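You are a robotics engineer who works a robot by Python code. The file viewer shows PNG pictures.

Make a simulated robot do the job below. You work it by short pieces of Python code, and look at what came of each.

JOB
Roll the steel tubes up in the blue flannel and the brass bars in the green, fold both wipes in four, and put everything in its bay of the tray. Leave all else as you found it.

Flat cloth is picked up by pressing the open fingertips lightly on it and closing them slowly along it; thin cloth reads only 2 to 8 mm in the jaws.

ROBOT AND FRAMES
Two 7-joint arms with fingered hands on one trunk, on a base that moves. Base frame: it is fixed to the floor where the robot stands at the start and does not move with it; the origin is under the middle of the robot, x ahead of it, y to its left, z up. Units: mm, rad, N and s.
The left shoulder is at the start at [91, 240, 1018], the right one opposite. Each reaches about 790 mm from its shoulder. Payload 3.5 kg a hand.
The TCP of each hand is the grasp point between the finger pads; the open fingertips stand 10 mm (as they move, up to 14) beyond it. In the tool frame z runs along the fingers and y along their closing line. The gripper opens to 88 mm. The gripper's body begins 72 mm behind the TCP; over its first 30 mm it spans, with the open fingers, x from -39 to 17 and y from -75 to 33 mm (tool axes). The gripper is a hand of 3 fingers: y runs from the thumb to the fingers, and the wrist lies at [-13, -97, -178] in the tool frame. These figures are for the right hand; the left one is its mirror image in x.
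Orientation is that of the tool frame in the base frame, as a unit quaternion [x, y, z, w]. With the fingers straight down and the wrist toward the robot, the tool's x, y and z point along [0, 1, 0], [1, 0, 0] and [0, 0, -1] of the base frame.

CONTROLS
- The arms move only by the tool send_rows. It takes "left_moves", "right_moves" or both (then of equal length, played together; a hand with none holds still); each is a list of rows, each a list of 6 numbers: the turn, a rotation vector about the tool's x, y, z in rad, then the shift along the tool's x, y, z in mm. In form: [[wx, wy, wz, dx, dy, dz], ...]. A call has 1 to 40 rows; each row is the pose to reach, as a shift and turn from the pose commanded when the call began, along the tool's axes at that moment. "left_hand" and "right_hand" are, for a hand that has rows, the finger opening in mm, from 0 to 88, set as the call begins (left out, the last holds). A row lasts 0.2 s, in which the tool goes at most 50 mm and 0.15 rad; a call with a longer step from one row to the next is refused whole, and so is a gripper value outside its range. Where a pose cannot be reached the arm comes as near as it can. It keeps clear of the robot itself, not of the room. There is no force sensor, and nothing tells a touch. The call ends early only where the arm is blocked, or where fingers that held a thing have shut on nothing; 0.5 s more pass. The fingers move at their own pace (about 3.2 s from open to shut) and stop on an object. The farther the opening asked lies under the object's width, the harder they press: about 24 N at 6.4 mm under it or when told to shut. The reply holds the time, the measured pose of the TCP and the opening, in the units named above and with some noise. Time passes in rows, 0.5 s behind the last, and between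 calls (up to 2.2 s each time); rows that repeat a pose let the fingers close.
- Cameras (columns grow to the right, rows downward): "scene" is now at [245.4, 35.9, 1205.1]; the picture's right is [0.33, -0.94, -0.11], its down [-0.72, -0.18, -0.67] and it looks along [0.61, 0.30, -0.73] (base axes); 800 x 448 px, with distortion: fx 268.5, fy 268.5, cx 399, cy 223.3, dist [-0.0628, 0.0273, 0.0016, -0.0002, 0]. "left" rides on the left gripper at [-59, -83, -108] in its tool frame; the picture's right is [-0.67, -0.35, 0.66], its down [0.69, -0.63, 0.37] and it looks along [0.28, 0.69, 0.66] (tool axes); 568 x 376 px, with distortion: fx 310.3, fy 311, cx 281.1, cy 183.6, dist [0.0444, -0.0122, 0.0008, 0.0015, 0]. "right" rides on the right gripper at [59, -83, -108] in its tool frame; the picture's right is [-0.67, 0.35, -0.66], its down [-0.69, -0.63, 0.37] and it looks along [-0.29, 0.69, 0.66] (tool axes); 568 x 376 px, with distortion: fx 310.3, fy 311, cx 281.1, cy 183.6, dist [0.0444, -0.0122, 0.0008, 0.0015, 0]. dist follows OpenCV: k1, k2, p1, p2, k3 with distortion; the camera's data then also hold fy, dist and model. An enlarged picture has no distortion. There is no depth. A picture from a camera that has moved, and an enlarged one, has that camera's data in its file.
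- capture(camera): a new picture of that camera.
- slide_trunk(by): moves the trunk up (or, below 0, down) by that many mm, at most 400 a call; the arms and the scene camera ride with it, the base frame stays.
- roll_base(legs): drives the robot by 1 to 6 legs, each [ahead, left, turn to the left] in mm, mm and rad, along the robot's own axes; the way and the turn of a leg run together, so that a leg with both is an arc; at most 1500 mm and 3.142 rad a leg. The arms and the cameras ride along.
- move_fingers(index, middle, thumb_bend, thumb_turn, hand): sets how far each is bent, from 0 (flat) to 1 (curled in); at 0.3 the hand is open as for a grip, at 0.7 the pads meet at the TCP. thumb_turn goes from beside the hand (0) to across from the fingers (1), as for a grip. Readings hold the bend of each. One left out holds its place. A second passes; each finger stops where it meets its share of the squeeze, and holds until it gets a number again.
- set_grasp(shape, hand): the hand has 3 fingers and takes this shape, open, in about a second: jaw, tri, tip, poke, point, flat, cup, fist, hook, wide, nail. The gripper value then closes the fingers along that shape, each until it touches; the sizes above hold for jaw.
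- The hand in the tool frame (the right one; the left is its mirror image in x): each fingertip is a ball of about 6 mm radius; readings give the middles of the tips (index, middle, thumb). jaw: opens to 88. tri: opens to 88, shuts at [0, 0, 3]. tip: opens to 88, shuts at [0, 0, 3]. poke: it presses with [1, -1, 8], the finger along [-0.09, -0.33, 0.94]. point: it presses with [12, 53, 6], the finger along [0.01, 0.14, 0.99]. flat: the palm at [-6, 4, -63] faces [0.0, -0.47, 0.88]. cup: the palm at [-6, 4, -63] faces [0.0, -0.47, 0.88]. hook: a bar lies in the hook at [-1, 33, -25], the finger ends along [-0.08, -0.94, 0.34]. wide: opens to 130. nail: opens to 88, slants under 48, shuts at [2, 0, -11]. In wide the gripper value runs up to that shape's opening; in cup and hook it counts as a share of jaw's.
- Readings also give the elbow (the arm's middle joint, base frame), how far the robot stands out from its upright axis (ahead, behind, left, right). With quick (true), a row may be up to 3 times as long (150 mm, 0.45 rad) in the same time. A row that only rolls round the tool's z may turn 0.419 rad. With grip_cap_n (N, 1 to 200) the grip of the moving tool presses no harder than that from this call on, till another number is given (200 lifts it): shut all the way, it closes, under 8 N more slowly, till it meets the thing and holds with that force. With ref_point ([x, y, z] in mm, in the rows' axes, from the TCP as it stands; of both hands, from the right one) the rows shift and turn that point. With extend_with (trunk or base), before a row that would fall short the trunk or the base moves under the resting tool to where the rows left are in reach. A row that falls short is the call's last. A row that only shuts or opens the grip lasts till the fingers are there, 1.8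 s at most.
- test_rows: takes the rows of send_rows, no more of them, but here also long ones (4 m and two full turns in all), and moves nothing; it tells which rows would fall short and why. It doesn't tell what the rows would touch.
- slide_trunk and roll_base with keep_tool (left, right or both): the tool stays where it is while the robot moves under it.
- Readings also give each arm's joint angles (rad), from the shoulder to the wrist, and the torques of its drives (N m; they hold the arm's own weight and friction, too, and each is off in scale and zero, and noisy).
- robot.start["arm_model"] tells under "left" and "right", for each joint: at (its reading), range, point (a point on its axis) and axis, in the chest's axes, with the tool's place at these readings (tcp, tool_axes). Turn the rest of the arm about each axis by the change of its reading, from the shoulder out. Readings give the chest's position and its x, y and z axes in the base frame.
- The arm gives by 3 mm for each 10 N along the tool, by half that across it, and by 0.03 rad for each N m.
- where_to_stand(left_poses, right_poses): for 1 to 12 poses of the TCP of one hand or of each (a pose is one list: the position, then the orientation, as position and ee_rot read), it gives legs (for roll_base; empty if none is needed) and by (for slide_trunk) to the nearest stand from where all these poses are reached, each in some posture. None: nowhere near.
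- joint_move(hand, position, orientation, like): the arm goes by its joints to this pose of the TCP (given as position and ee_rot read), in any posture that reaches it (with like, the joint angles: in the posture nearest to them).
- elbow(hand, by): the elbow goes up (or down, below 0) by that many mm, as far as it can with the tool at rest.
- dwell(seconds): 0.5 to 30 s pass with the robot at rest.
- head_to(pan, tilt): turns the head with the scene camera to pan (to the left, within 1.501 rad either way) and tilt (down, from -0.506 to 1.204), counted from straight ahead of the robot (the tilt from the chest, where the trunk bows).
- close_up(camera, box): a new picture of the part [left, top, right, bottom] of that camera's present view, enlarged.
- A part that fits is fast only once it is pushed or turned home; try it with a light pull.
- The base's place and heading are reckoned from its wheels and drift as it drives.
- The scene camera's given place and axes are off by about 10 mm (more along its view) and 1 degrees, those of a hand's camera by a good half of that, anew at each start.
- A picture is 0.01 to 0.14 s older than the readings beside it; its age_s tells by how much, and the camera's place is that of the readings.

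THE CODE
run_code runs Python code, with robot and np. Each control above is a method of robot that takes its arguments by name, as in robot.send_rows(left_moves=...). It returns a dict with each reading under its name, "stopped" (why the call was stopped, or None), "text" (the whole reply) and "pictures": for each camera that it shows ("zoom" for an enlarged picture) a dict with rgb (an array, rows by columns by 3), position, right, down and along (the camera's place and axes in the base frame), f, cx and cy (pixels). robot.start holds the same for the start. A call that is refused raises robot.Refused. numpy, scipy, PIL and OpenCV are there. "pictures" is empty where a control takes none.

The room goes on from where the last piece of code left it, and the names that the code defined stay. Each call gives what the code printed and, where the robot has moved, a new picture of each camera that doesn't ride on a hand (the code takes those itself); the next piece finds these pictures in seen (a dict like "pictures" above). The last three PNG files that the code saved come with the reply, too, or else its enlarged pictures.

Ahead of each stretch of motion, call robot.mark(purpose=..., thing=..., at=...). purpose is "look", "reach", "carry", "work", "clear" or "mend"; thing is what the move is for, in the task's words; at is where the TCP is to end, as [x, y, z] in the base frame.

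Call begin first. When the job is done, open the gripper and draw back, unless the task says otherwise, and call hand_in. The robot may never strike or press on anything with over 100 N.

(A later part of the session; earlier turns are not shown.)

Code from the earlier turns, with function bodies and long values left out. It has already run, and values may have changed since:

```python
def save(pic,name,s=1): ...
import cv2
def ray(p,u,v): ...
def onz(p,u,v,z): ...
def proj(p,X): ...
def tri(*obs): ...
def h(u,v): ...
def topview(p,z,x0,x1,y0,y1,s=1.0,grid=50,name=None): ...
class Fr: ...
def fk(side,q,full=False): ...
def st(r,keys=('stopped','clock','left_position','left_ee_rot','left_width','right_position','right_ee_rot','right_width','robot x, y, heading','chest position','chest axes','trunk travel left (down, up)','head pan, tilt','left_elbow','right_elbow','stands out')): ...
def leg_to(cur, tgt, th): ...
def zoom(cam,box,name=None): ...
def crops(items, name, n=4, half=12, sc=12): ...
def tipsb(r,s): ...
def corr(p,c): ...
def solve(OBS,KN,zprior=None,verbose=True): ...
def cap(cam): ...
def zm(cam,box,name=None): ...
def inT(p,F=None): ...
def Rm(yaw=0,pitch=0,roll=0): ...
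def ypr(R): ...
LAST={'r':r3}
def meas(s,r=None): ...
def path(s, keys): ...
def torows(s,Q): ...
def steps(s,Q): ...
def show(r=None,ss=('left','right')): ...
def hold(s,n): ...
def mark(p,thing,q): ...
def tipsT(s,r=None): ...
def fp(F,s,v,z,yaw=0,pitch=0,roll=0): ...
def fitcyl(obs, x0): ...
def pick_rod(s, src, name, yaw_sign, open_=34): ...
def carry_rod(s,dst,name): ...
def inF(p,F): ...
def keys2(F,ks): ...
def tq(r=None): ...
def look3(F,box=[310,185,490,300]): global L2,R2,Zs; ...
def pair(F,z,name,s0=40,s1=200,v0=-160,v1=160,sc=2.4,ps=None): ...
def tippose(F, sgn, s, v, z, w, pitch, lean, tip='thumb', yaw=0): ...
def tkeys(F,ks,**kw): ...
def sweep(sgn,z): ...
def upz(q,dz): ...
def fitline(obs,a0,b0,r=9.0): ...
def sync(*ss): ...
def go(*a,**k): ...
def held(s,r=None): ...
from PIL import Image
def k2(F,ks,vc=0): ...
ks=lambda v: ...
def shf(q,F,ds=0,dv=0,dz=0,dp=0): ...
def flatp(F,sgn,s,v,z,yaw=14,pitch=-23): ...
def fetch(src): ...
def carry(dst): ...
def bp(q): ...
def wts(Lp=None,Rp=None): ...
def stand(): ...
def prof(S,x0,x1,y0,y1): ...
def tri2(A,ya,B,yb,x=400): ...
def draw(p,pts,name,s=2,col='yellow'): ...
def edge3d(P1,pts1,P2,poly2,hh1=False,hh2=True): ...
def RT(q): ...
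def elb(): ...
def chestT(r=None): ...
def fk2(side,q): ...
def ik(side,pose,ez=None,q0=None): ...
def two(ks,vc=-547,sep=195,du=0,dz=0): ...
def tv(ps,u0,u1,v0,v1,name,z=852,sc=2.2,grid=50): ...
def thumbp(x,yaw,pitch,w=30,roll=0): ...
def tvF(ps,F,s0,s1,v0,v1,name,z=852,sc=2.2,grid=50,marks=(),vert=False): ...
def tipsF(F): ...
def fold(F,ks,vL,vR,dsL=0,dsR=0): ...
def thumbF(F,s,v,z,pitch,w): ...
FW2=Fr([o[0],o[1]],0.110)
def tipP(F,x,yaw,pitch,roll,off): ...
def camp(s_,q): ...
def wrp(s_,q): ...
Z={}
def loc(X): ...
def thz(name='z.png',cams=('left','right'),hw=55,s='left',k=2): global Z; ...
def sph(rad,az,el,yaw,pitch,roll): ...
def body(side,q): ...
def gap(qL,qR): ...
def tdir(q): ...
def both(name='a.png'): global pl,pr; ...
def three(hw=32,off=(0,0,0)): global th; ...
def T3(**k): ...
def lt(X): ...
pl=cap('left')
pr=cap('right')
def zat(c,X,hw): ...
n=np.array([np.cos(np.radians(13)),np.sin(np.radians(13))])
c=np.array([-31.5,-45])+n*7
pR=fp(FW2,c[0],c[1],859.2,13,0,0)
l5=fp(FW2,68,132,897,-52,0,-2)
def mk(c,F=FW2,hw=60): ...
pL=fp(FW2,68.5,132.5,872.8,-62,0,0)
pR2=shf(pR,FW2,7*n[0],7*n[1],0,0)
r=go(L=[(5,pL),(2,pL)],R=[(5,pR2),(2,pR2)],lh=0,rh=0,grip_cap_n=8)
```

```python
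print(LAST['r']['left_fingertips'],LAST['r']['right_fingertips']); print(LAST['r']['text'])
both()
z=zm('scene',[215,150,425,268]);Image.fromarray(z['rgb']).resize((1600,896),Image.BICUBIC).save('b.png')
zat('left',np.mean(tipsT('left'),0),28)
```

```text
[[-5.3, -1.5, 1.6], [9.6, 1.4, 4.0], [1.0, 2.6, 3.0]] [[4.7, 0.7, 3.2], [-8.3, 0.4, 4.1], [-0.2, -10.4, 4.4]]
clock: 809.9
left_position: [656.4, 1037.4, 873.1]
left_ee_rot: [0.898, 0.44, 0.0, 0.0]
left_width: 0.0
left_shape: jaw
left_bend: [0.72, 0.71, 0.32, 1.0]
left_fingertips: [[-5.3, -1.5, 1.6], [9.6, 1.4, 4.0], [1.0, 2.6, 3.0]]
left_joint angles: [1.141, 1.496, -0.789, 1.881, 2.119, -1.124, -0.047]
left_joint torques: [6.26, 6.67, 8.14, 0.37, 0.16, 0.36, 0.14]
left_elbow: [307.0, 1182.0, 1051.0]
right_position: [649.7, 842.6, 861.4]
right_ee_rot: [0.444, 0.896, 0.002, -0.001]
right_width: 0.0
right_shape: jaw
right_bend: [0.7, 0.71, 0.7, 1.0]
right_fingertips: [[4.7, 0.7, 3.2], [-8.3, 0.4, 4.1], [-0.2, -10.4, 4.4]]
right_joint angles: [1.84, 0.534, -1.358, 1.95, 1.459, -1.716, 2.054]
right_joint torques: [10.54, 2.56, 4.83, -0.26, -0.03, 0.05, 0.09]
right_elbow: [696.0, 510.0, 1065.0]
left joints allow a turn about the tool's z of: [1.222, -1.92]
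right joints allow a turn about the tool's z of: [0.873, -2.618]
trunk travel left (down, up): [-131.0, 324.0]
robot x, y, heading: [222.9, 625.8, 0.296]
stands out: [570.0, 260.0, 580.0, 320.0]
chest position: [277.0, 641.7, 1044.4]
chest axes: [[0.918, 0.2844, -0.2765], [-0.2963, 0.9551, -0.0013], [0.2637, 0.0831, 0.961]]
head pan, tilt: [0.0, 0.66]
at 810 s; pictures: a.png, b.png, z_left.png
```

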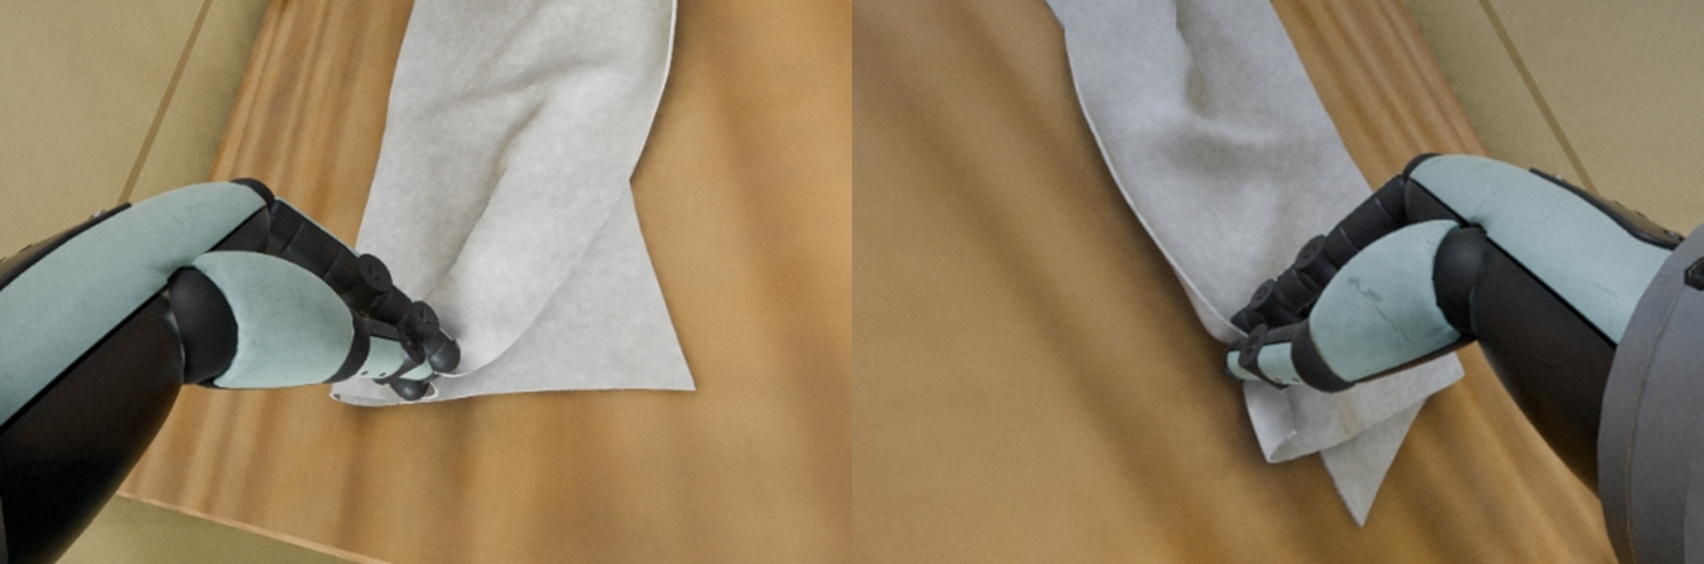

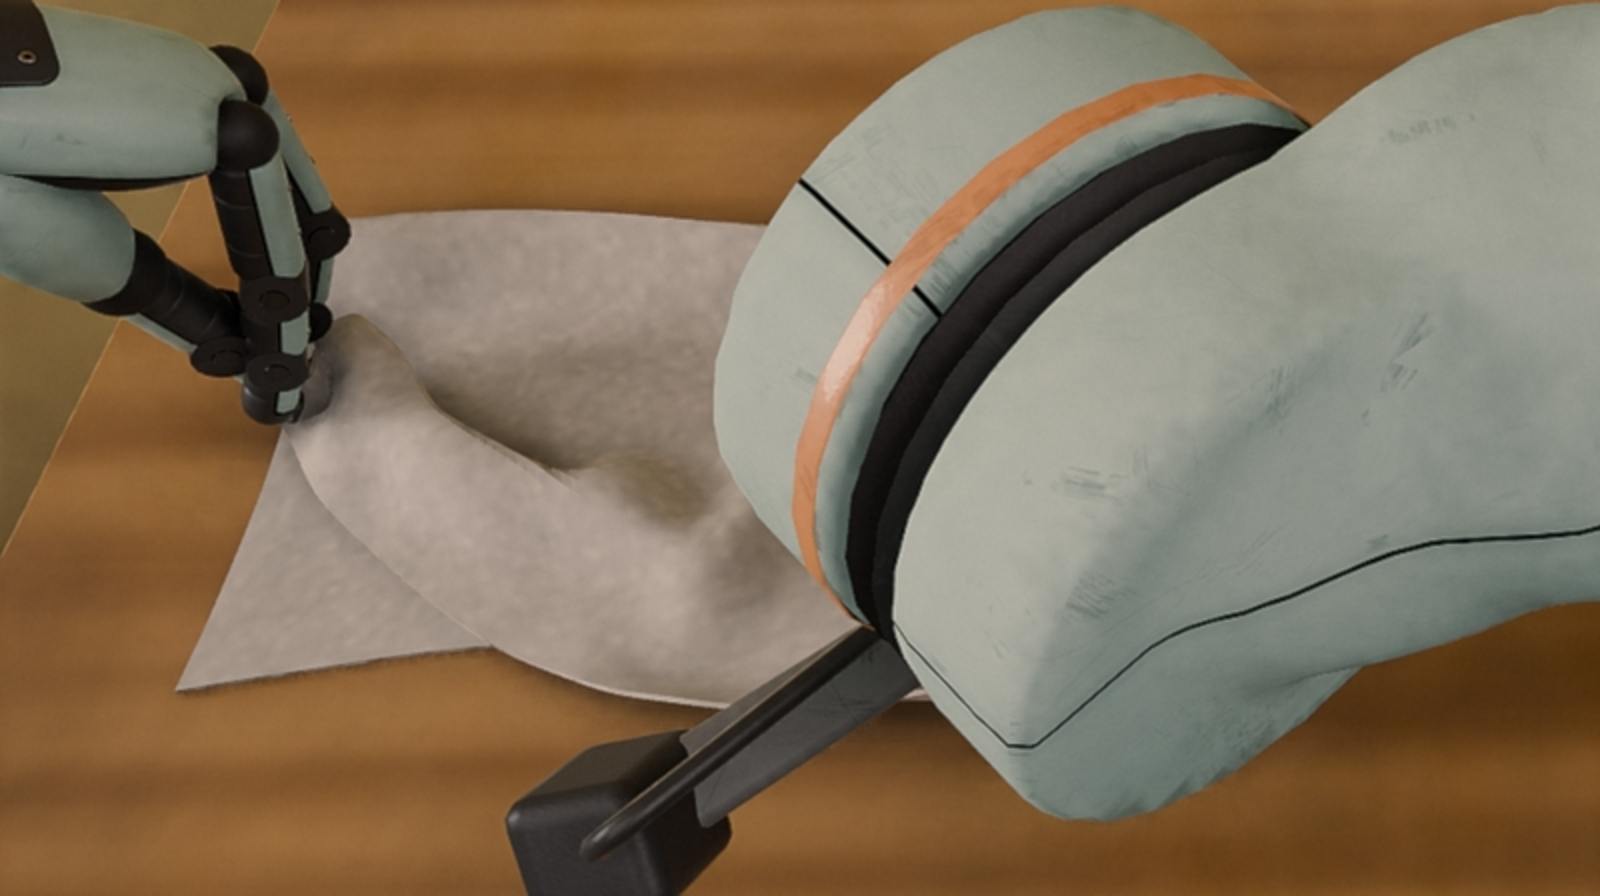

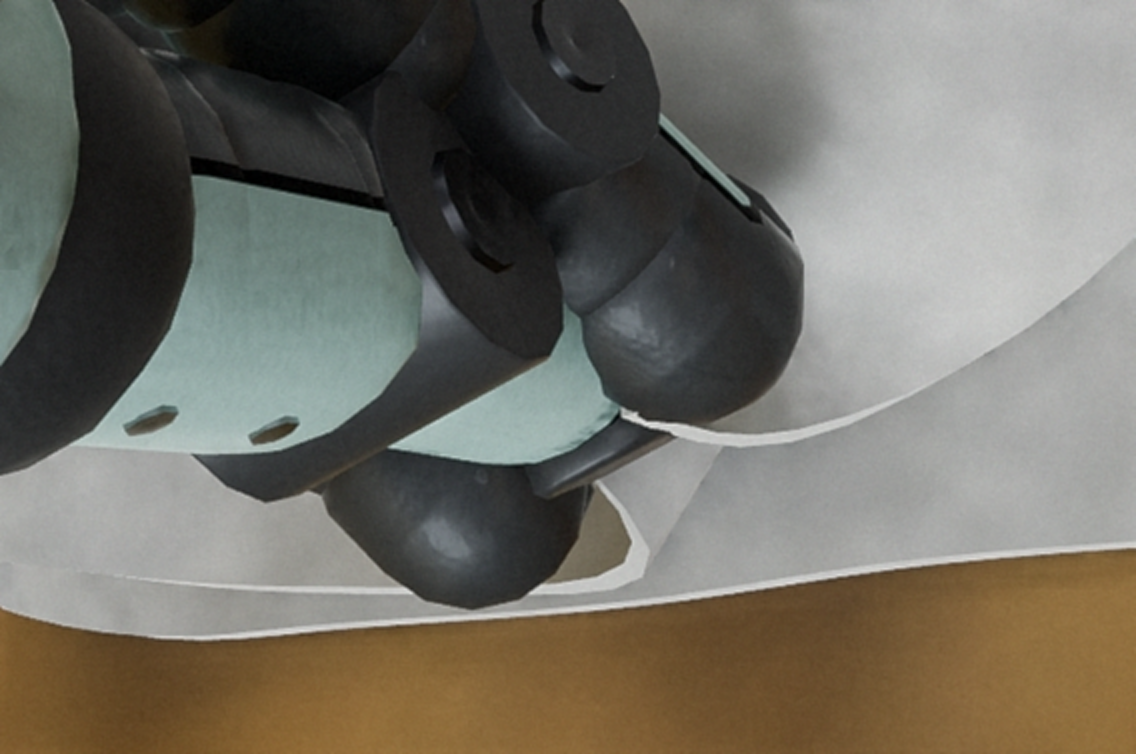

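```python
mark('mend','white wipe',pL)
r=go(L=[(5,pL)],lh=28); show(r); print(r['left_fingertips'])
zat('left',np.mean(tipsT('left'),0),45); zat('scene',FW2.b([70,125,865]),60)
```

```text
t811.9 left [396.2 709.6 873.1 -55.8   0.    0. ] err [-0.6  0.2  0.3 -0.1  0.   0. ] w 28.1 bend [0.57, 0.57, 0.57, 1.0]
t811.9 left [396.2 709.6 873.1 -55.8   0.    0. ] err [-0.6  0.2  0.3 -0.1  0.   0. ] w 28.1 bend [0.57, 0.57, 0.57, 1.0]
t811.9 right [329.6 526.5 861.4  19.3  -0.2   0.2] err [-0.5 -0.2  2.2 -0.  -0.2  0.2] w 0.0 bend [0.7, 0.71, 0.7, 1.0]
[[-5.0, 20.0, 3.5], [9.0, 20.1, 4.2], [0.2, -20.9, 3.4]]
at 812 s; pictures: scene, z_left.png, z_scene.png
```

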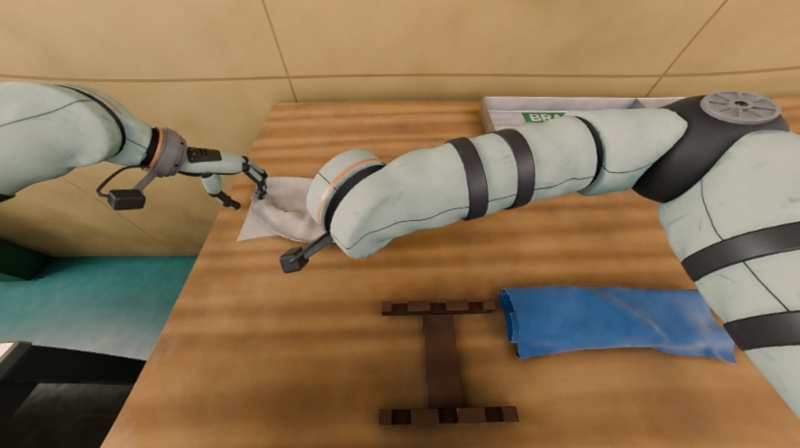

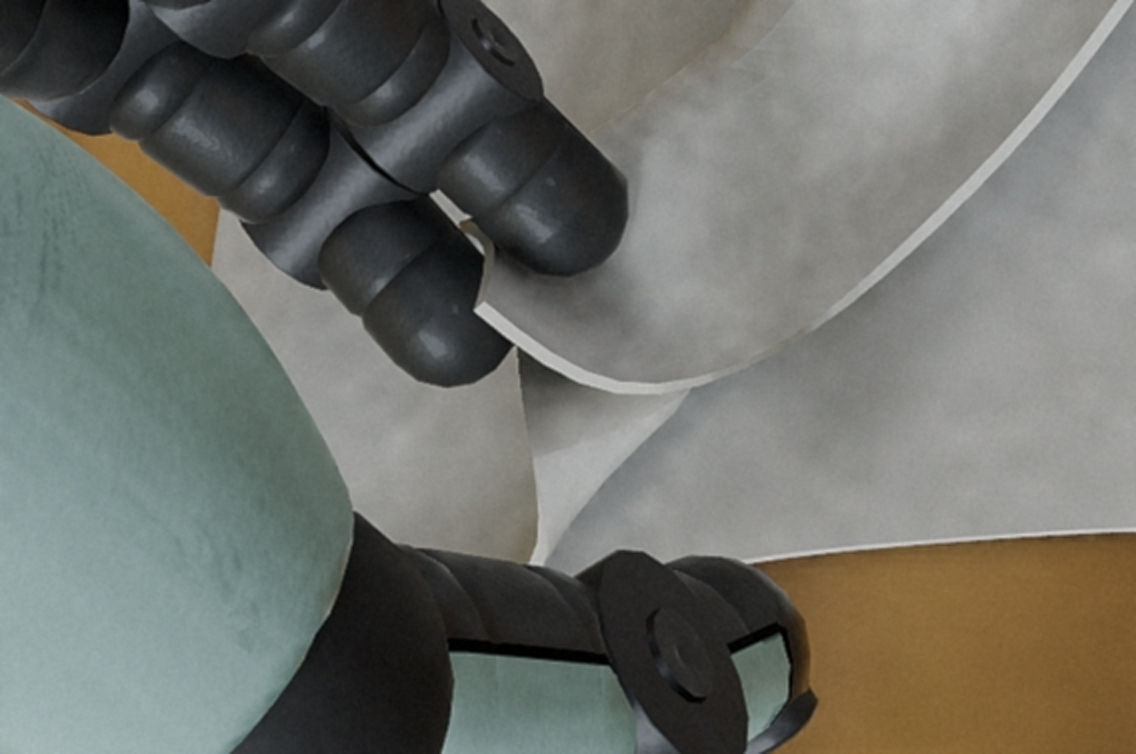

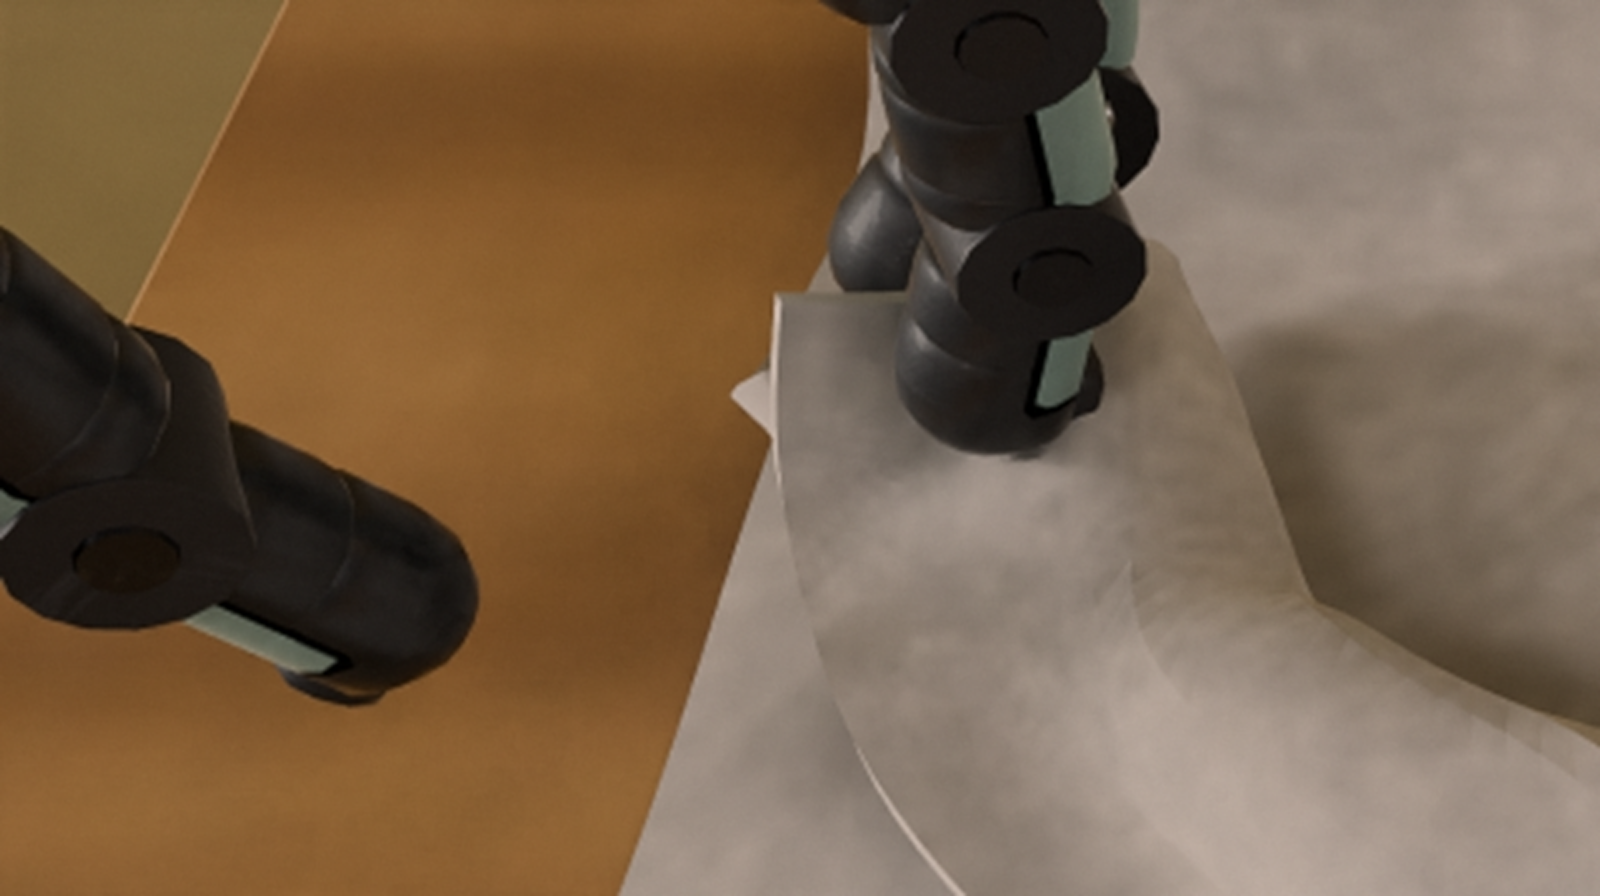

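```python
aL=fp(FW2,66,132,893,-60,0,0); aR=fp(FW2,-5,-58,885,10,0,0)
mark('mend','white wipe',aR)
r=go(L=[(5,aL)],R=[(2,upz(pR2,9)),(3,aR)]); show(r); print(held('right'))
both(); zat('left',np.mean(tipsT('left'),0),55); zat('scene',FW2.b([60,100,865]),110)
```

```text
t813.4 left [393.9 709.7 892.6 -53.8   0.3   0.2] err [-0.4  1.  -0.4 -0.1  0.3  0.2] w 28.1 bend [0.57, 0.57, 0.57, 1.0]
t813.4 right [344.8 512.2 885.3  16.4   0.1   0.1] err [0.1 0.2 0.3 0.1 0.1 0.1] w 0.0 bend [0.7, 0.71, 0.7, 1.0]
t813.4 left [393.9 709.7 892.6 -53.8   0.3   0.2] err [-0.4  1.  -0.4 -0.1  0.3  0.2] w 28.1 bend [0.57, 0.57, 0.57, 1.0]
t813.4 right [344.8 512.2 885.3  16.4   0.1   0.1] err [0.1 0.2 0.3 0.1 0.1 0.1] w 0.0 bend [0.7, 0.71, 0.7, 1.0]
11.0
at 814 s; pictures: scene, a.png, z_left.png, z_scene.png
```

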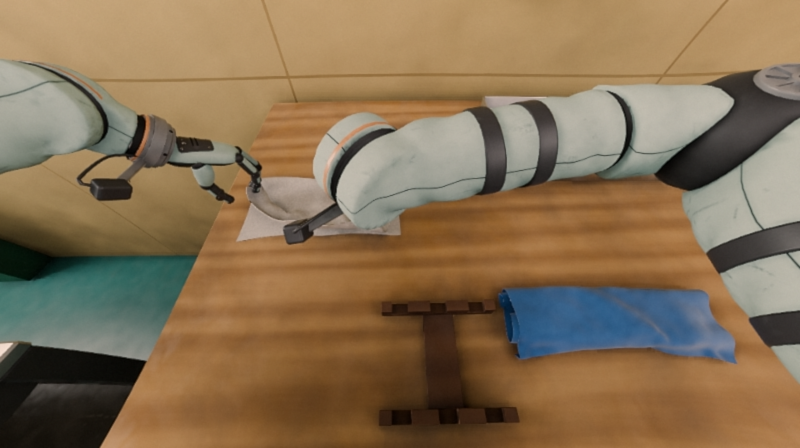

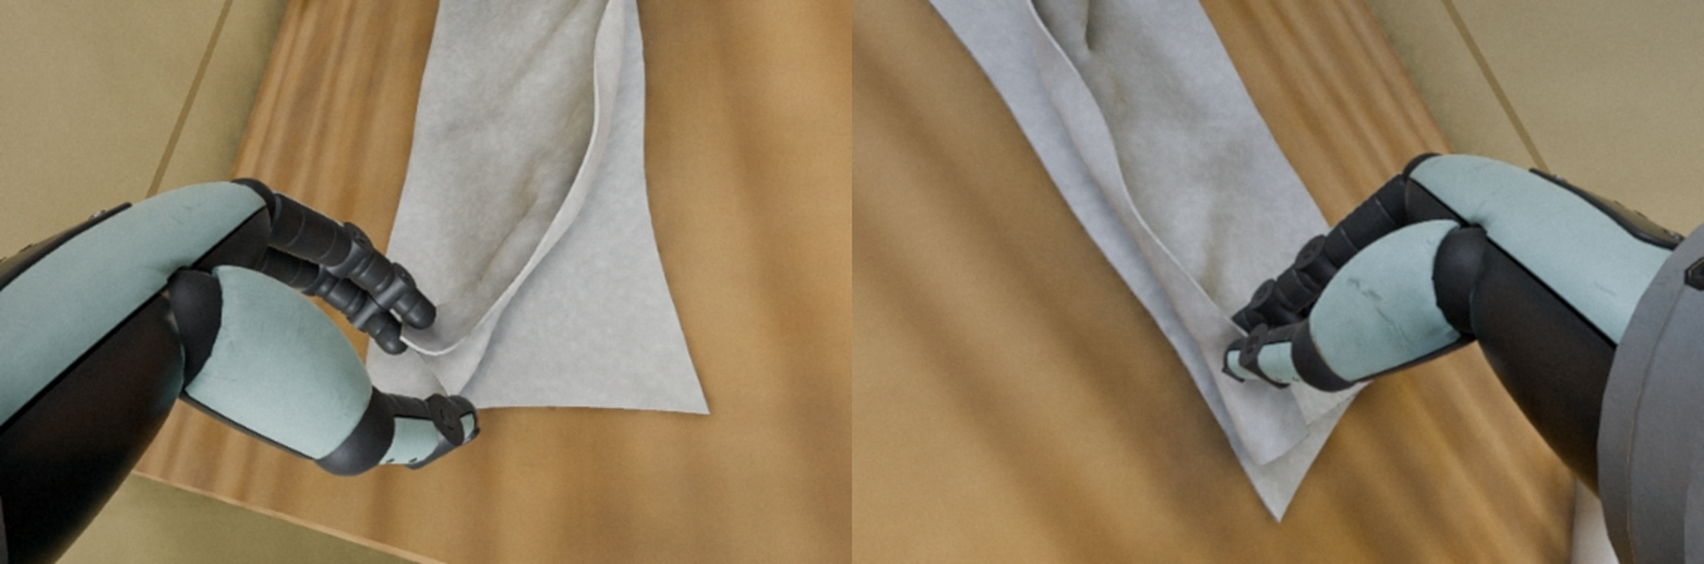

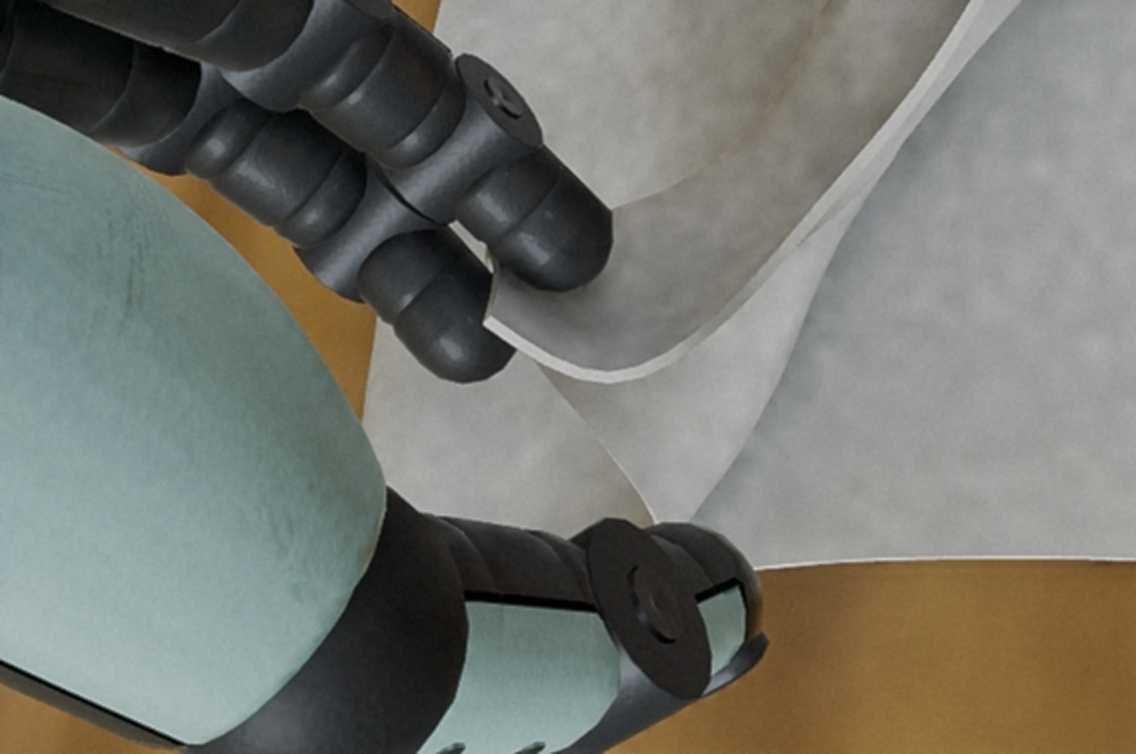

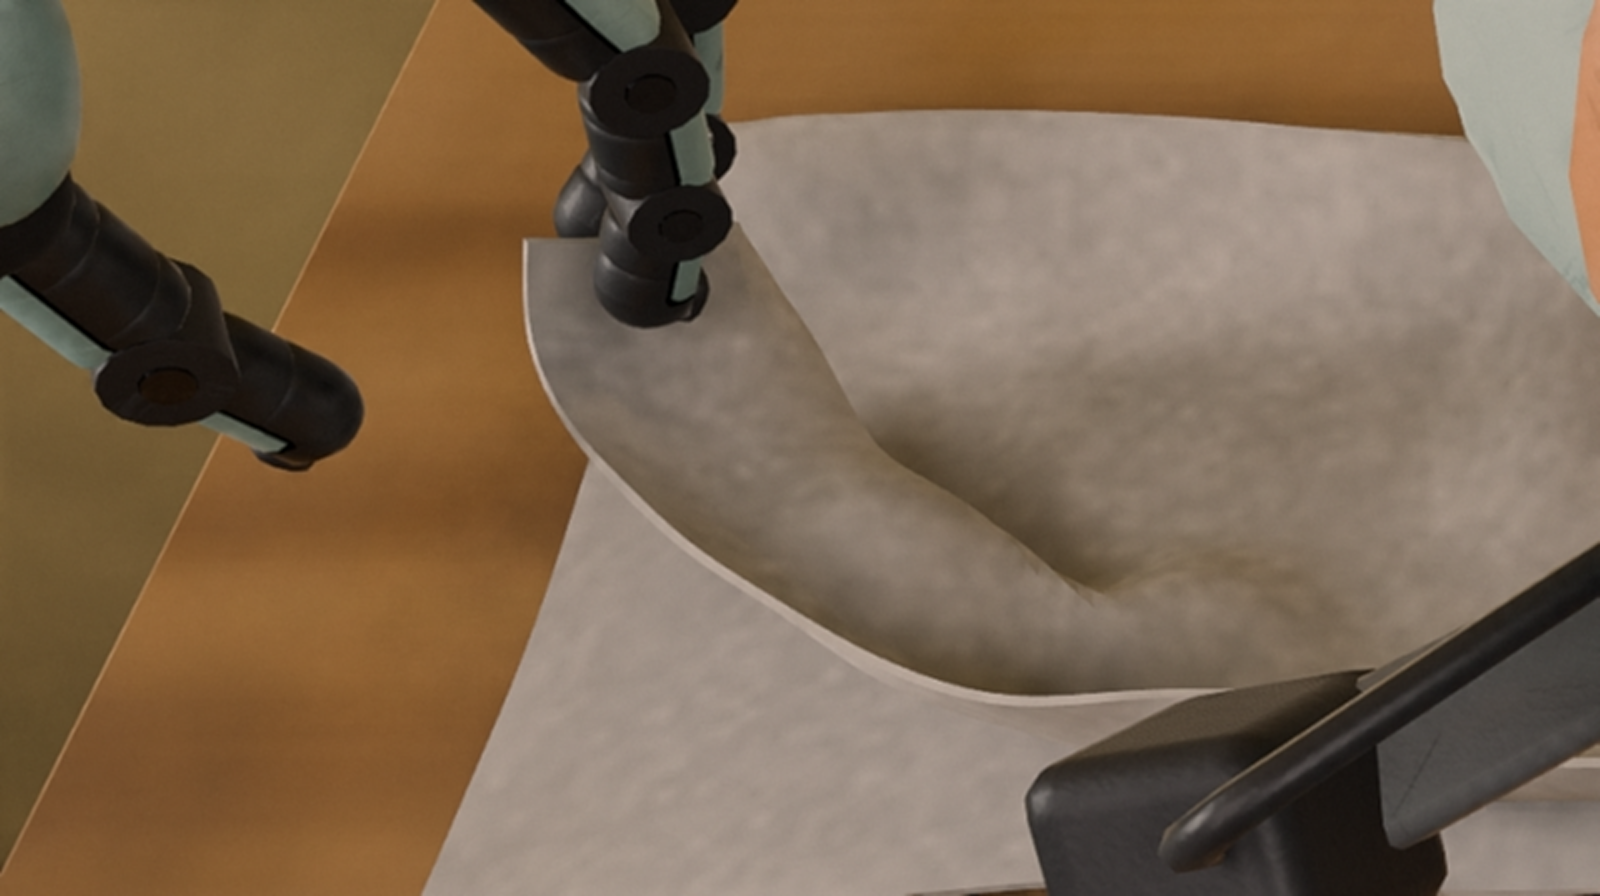

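```python
z=zm('scene',[215,150,425,268])
tvF([z,pl,pr],FW2,-60,170,-150,180,'c.png',sc=1.9,marks=tipsF(FW2))
print('botL',FW2.t(onz(inT(pl),709/1.5,413/1.5,852)),'botR',FW2.t(onz(inT(pr),(1280-852)/1.5,521/1.5,852)))
PL=inT(Z['left']);PS=inT(Z['scene'])
X,e=T3(l=(487,322),s=(525,240)); q=meas('left',LAST['r']); print('A',FW2.t(X),e,(RT(q).T@(X-q[:3])).round(1))
zat('right',np.mean(tipsT('right'),0),75)
```

```text
botL [ -1.3 147.4 852. ] botR [ -24.3 -119.5  852. ]
A [ 72.8 124.2 897.4] [0.3, 0.3] [ 1.8 11.3 -4.9]
at 814 s; pictures: c.png, z_right.png
```

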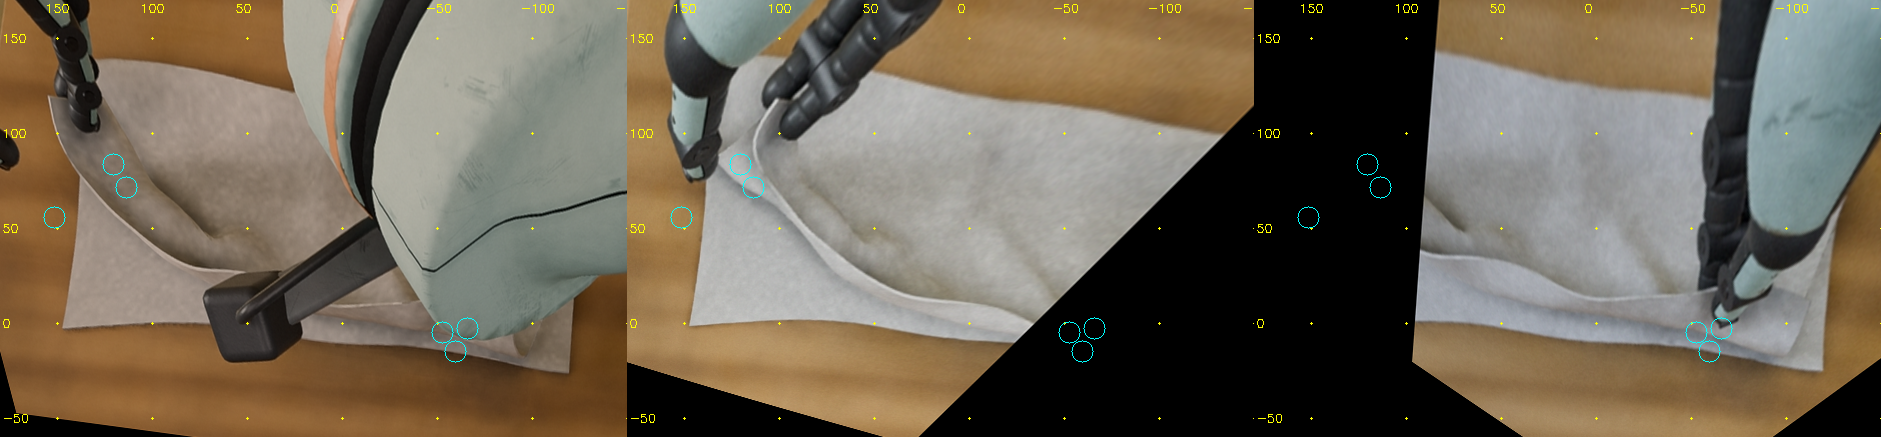

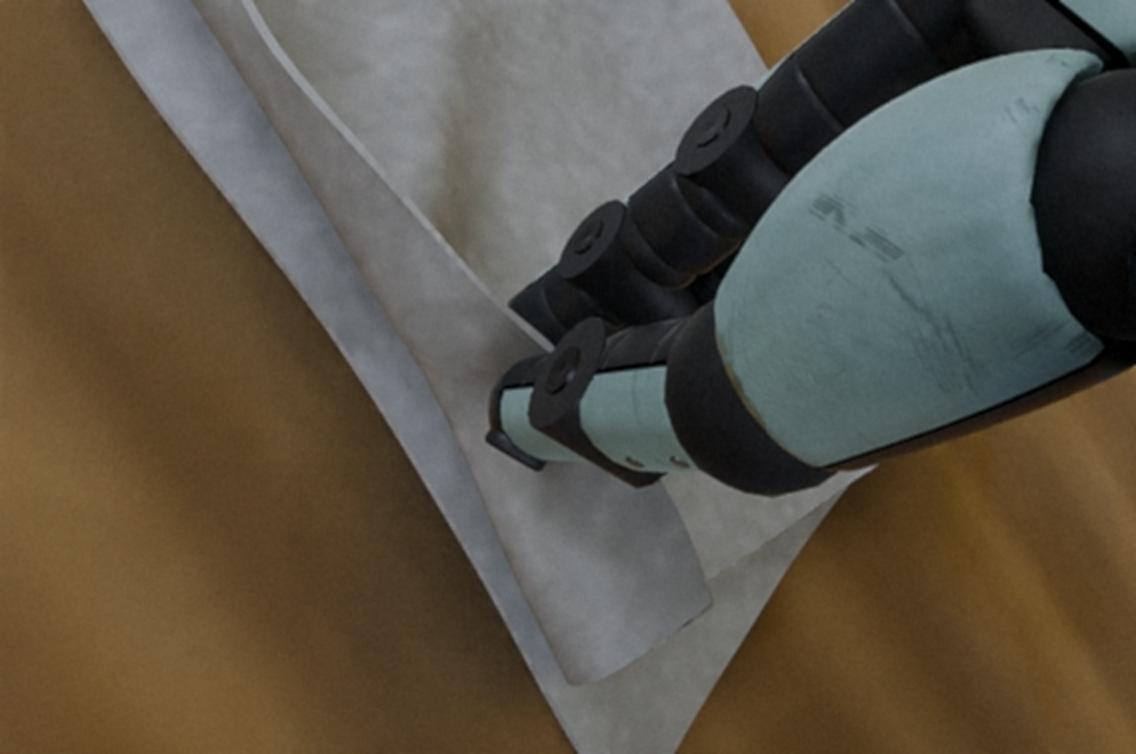

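```python
o=FW2.b([-12.8,14,0]); FW3=Fr([o[0],o[1]],0.110-0.086)
idxL=[-5,20,3.5]
print(FW3.t(FW2.b([-1.3,147.4,0])),FW3.t(FW2.b([-24.3,-119.5,0])),FW3.t(onz(inT(Z['right']),712/2,605/2,880)),tipsF(FW3))
Lp=[(5,tipP(FW3,[84,113,912],-30,0,0,idxL)),(5,tipP(FW3,[84,118,922],-5,0,0,idxL)),(4,tipP(FW3,[58,119,900],0,0,0,idxL)),(4,tipP(FW3,[35,119,880],0,2,0,idxL))]
Rp=[(5,fp(FW3,50,-92,918,6,0,0)),(5,fp(FW3,86,-105,932,0,0,0)),(4,fp(FW3,60,-107,908,0,-12,0)),(4,fp(FW3,36,-108,886,0,-24,0))]
for (a,l),(b,r_) in zip(Lp,Rp): print(gap(l,r_),ik('left',l,1060)[0],ik('right',r_,1060)[0])
mark('mend','white wipe',Rp[-1][1])
r=go(L=Lp,R=Rp); show(r); elb(); print(held('right'))
both(); z=zm('scene',[215,150,425,268]);Image.fromarray(z['rgb']).resize((1600,896),Image.BICUBIC).save('b.png')
tvF([z,pl,pr],FW3,-50,170,-165,165,'c.png',sc=1.9,marks=tipsF(FW3))
```

```text
[ -0.  133.9   0. ] [   0. -134.    0.] [  10.8 -108.7  880. ] [array([ 75.3, 106.1, 889. ]), array([ 86.8, 114. , 888.3]), array([ 56.2, 142.7, 889.3]), array([ 13.6, -66.2, 882.1]), array([ 16.6, -78.8, 881.2]), array([  4.1, -73.8, 880.9])]
(np.float64(104.8), np.int64(6), np.int64(6)) [ 1.1  1.5 -0.7  2.   1.8 -1.3  0.7] [ 1.8  0.6 -1.1  1.8  1.6 -2.   2.1]
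(np.float64(58.2), np.int64(6), np.int64(6)) [ 1.2  1.5 -0.7  2.1  1.7 -1.6  1.4] [ 1.8  0.6 -1.1  1.7  1.6 -2.   2.1]
(np.float64(48.8), np.int64(6), np.int64(6)) [ 1.2  1.5 -0.7  2.3  1.6 -1.6  1.6] [ 1.8  0.6 -1.3  1.9  1.4 -2.   2.3]
(np.float64(64.0), np.int64(6), np.int64(6)) [ 1.1  1.6 -0.7  2.4  1.6 -1.6  1.7] [ 1.8  0.6 -1.5  2.1  1.3 -2.2  2.6]
t817.8 left [341.1 707.7 883.8   1.6   1.9   0.1] err [-0.   0.7 -0.4  0.2 -0.1  0.1] w 28.1 bend [0.57, 0.57, 0.57, 1.0]
t817.8 right [367.6 475.2 886.4   1.6 -24.1   0.3] err [ 0.  -0.4  0.4  0.2 -0.1  0.3] w 0.0 bend [0.7, 0.71, 0.7, 1.0]
t817.8 left [341.1 707.7 883.8   1.6   1.9   0.1] err [-0.   0.7 -0.4  0.2 -0.1  0.1] w 28.1 bend [0.57, 0.57, 0.57, 1.0]
t817.8 right [367.6 475.2 886.4   1.6 -24.1   0.3] err [ 0.  -0.4  0.4  0.2 -0.1  0.3] w 0.0 bend [0.7, 0.71, 0.7, 1.0]
elbows [  91.9  958.6 1091. ] [ 267.9  187.3 1088. ] 
 jl [1.314, 1.618, -0.96, 2.367, 1.534, -1.478, 1.688] 
 jr [1.911, 0.585, -1.545, 2.117, 1.276, -2.103, 2.686]
10.6
at 818 s; pictures: scene, a.png, b.png, c.png
```

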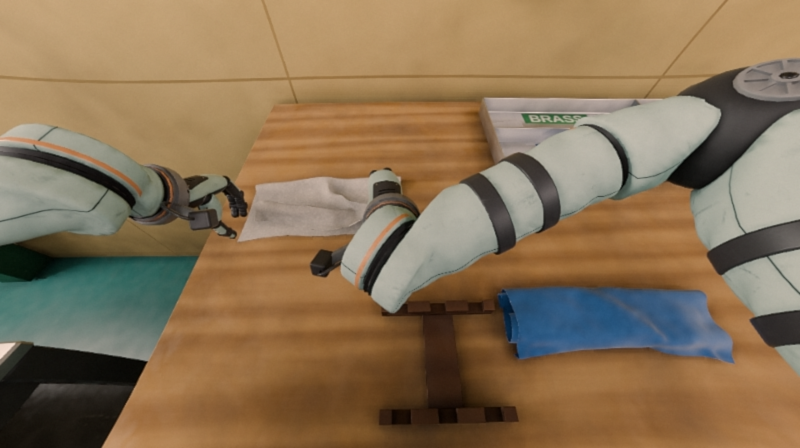

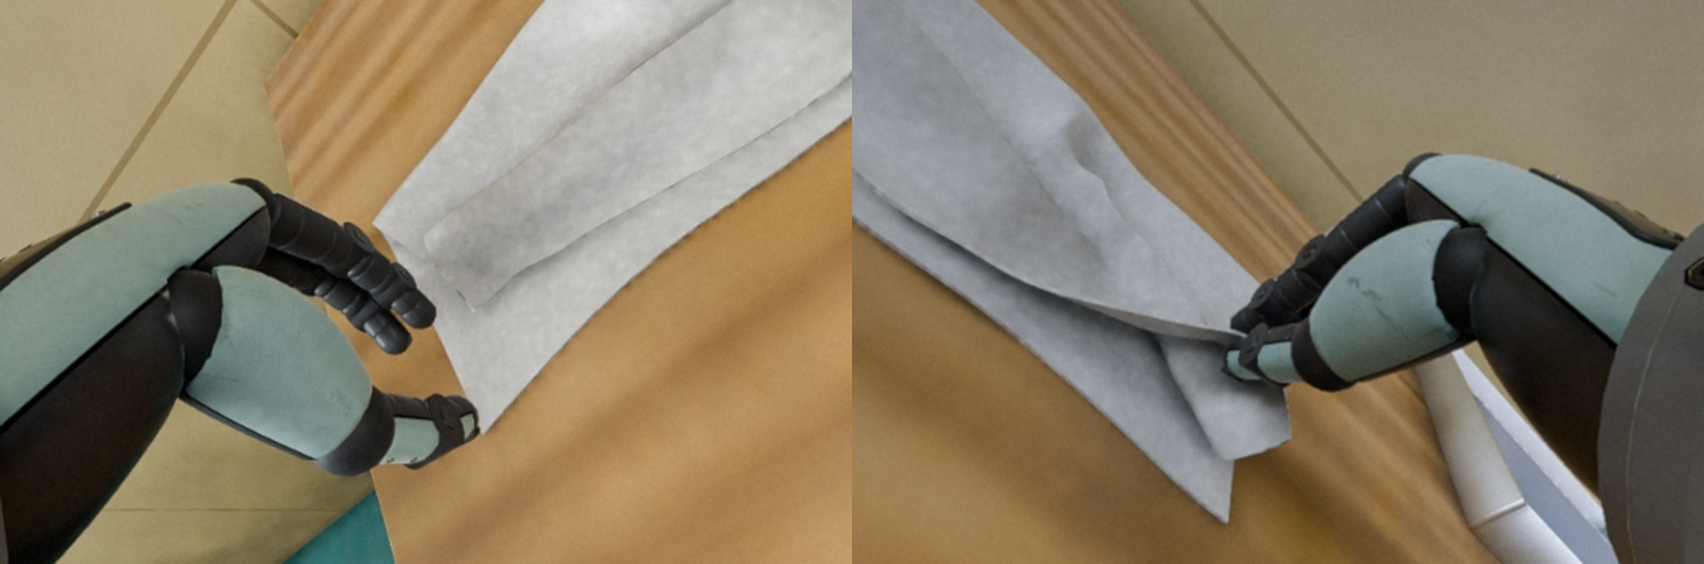

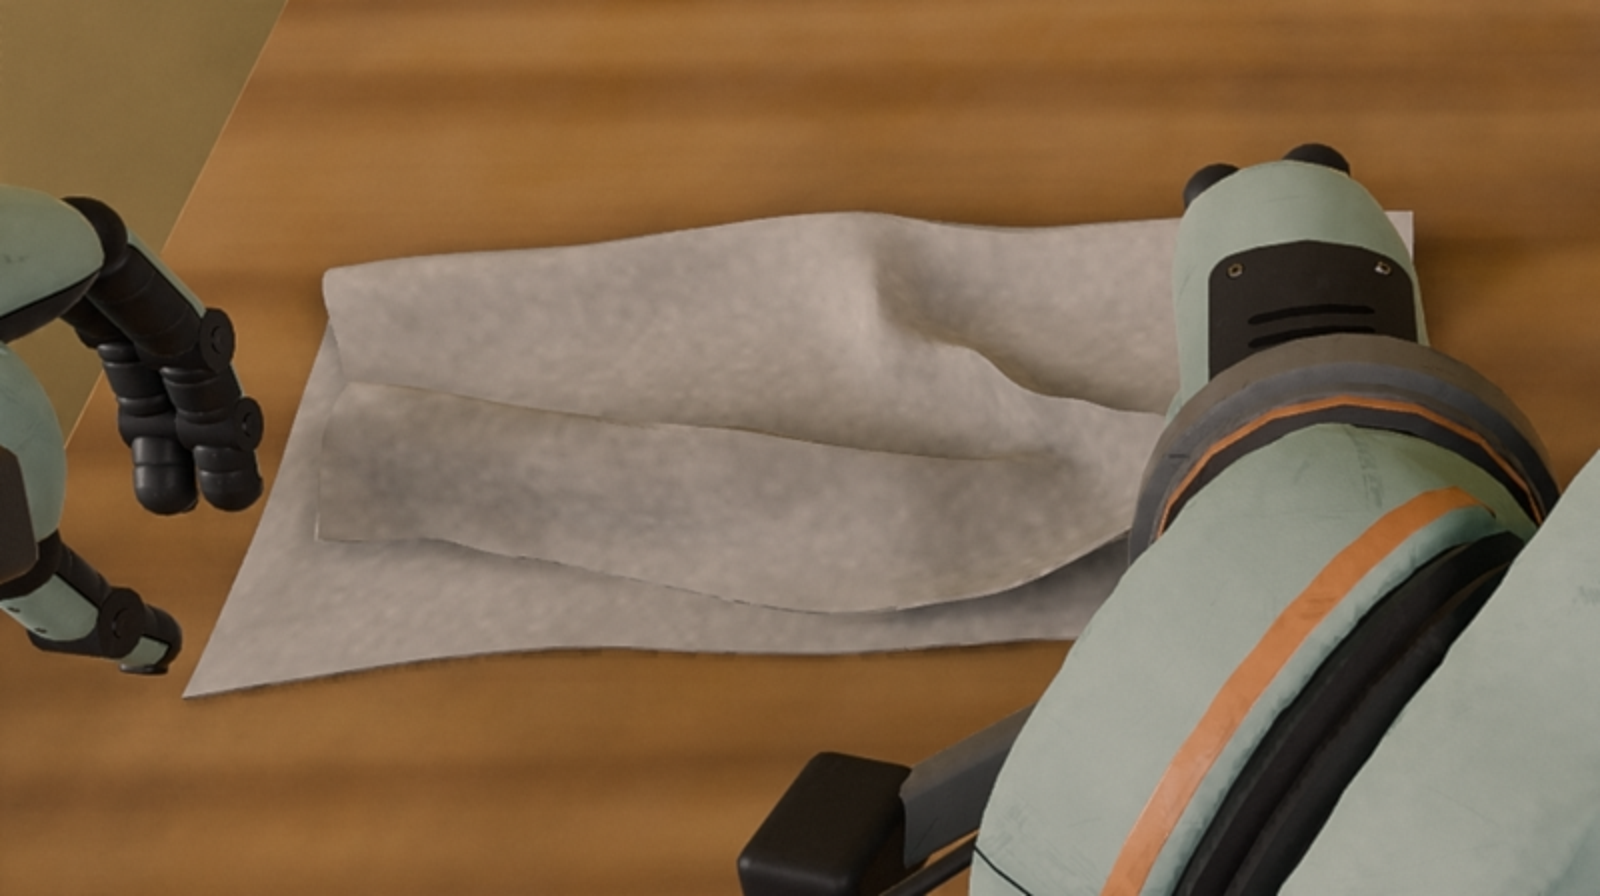

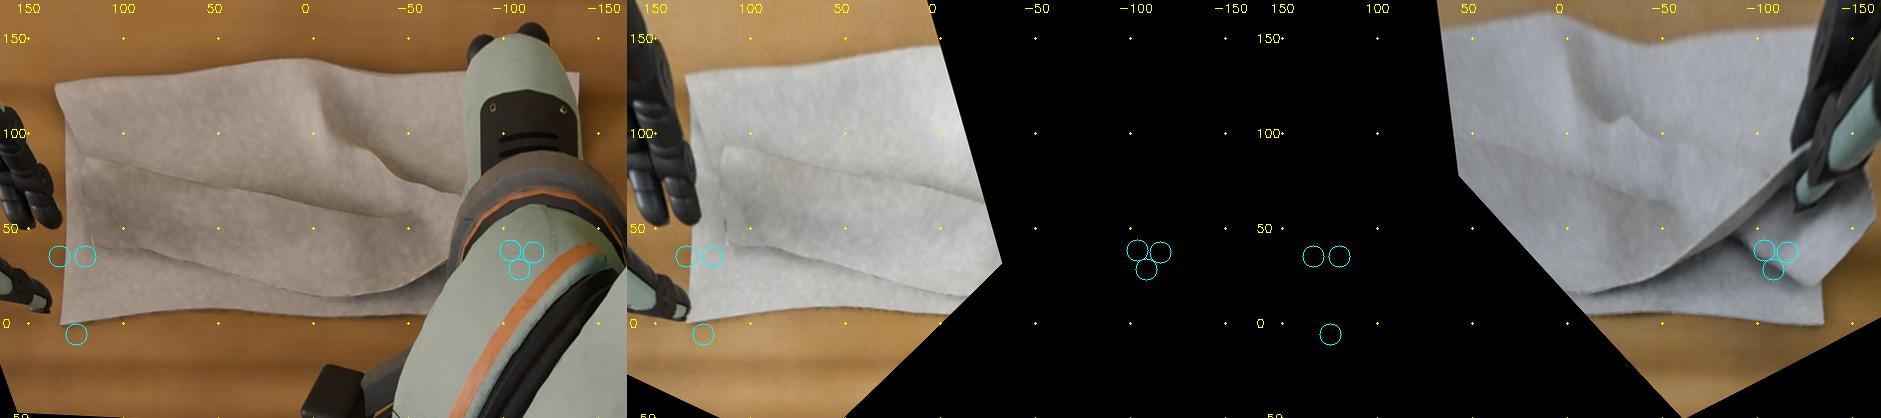

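```python
Rp=[(3,fp(FW3,20,-101,873,0,-28,0)),(3,fp(FW3,9,-99,866,0,-28,0))]
Lp=[(3,tipP(FW3,[45,108,884],0,4,0,idxL)),(3,tipP(FW3,[58,100,880],0,6,0,idxL))]
print(gap(Lp[-1][1],Rp[-1][1]))
mark('mend','white wipe',Rp[-1][1])
r=go(L=Lp,R=Rp); show(r); elb(); print(held('right'))
both(); z=zm('scene',[215,150,425,268]);Image.fromarray(z['rgb']).resize((1600,896),Image.BICUBIC).save('b.png')
tvF([z,pl,pr],FW3,-50,170,-165,165,'c.png',sc=1.9,marks=tipsF(FW3))
```

```text
(np.float64(89.8), np.int64(6), np.int64(6))
t819.6 left [365.1 689.6 885.3   1.3   5.8  -0.1] err [ 0.2  1.  -0.3 -0.1 -0.2 -0.1] w 28.1 bend [0.57, 0.57, 0.57, 1.0]
t819.6 right [340.1 483.8 866.8   1.2 -28.   -0.1] err [-0.3 -0.1  0.8 -0.2 -0.  -0.1] w 0.0 bend [0.7, 0.71, 0.7, 1.0]
t819.6 left [365.1 689.6 885.3   1.3   5.8  -0.1] err [ 0.2  1.  -0.3 -0.1 -0.2 -0.1] w 28.1 bend [0.57, 0.57, 0.57, 1.0]
t819.6 right [340.1 483.8 866.8   1.2 -28.   -0.1] err [-0.3 -0.1  0.8 -0.2 -0.  -0.1] w 0.0 bend [0.7, 0.71, 0.7, 1.0]
elbows [ 128.7  942.4 1078. ] [ 270.5  214.8 1074. ] 
 jl [1.391, 1.482, -0.984, 2.231, 1.644, -1.583, 1.667] 
 jr [1.899, 0.483, -1.618, 2.159, 1.328, -2.321, 2.932]
8.6
at 820 s; pictures: scene, a.png, b.png, c.png
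```

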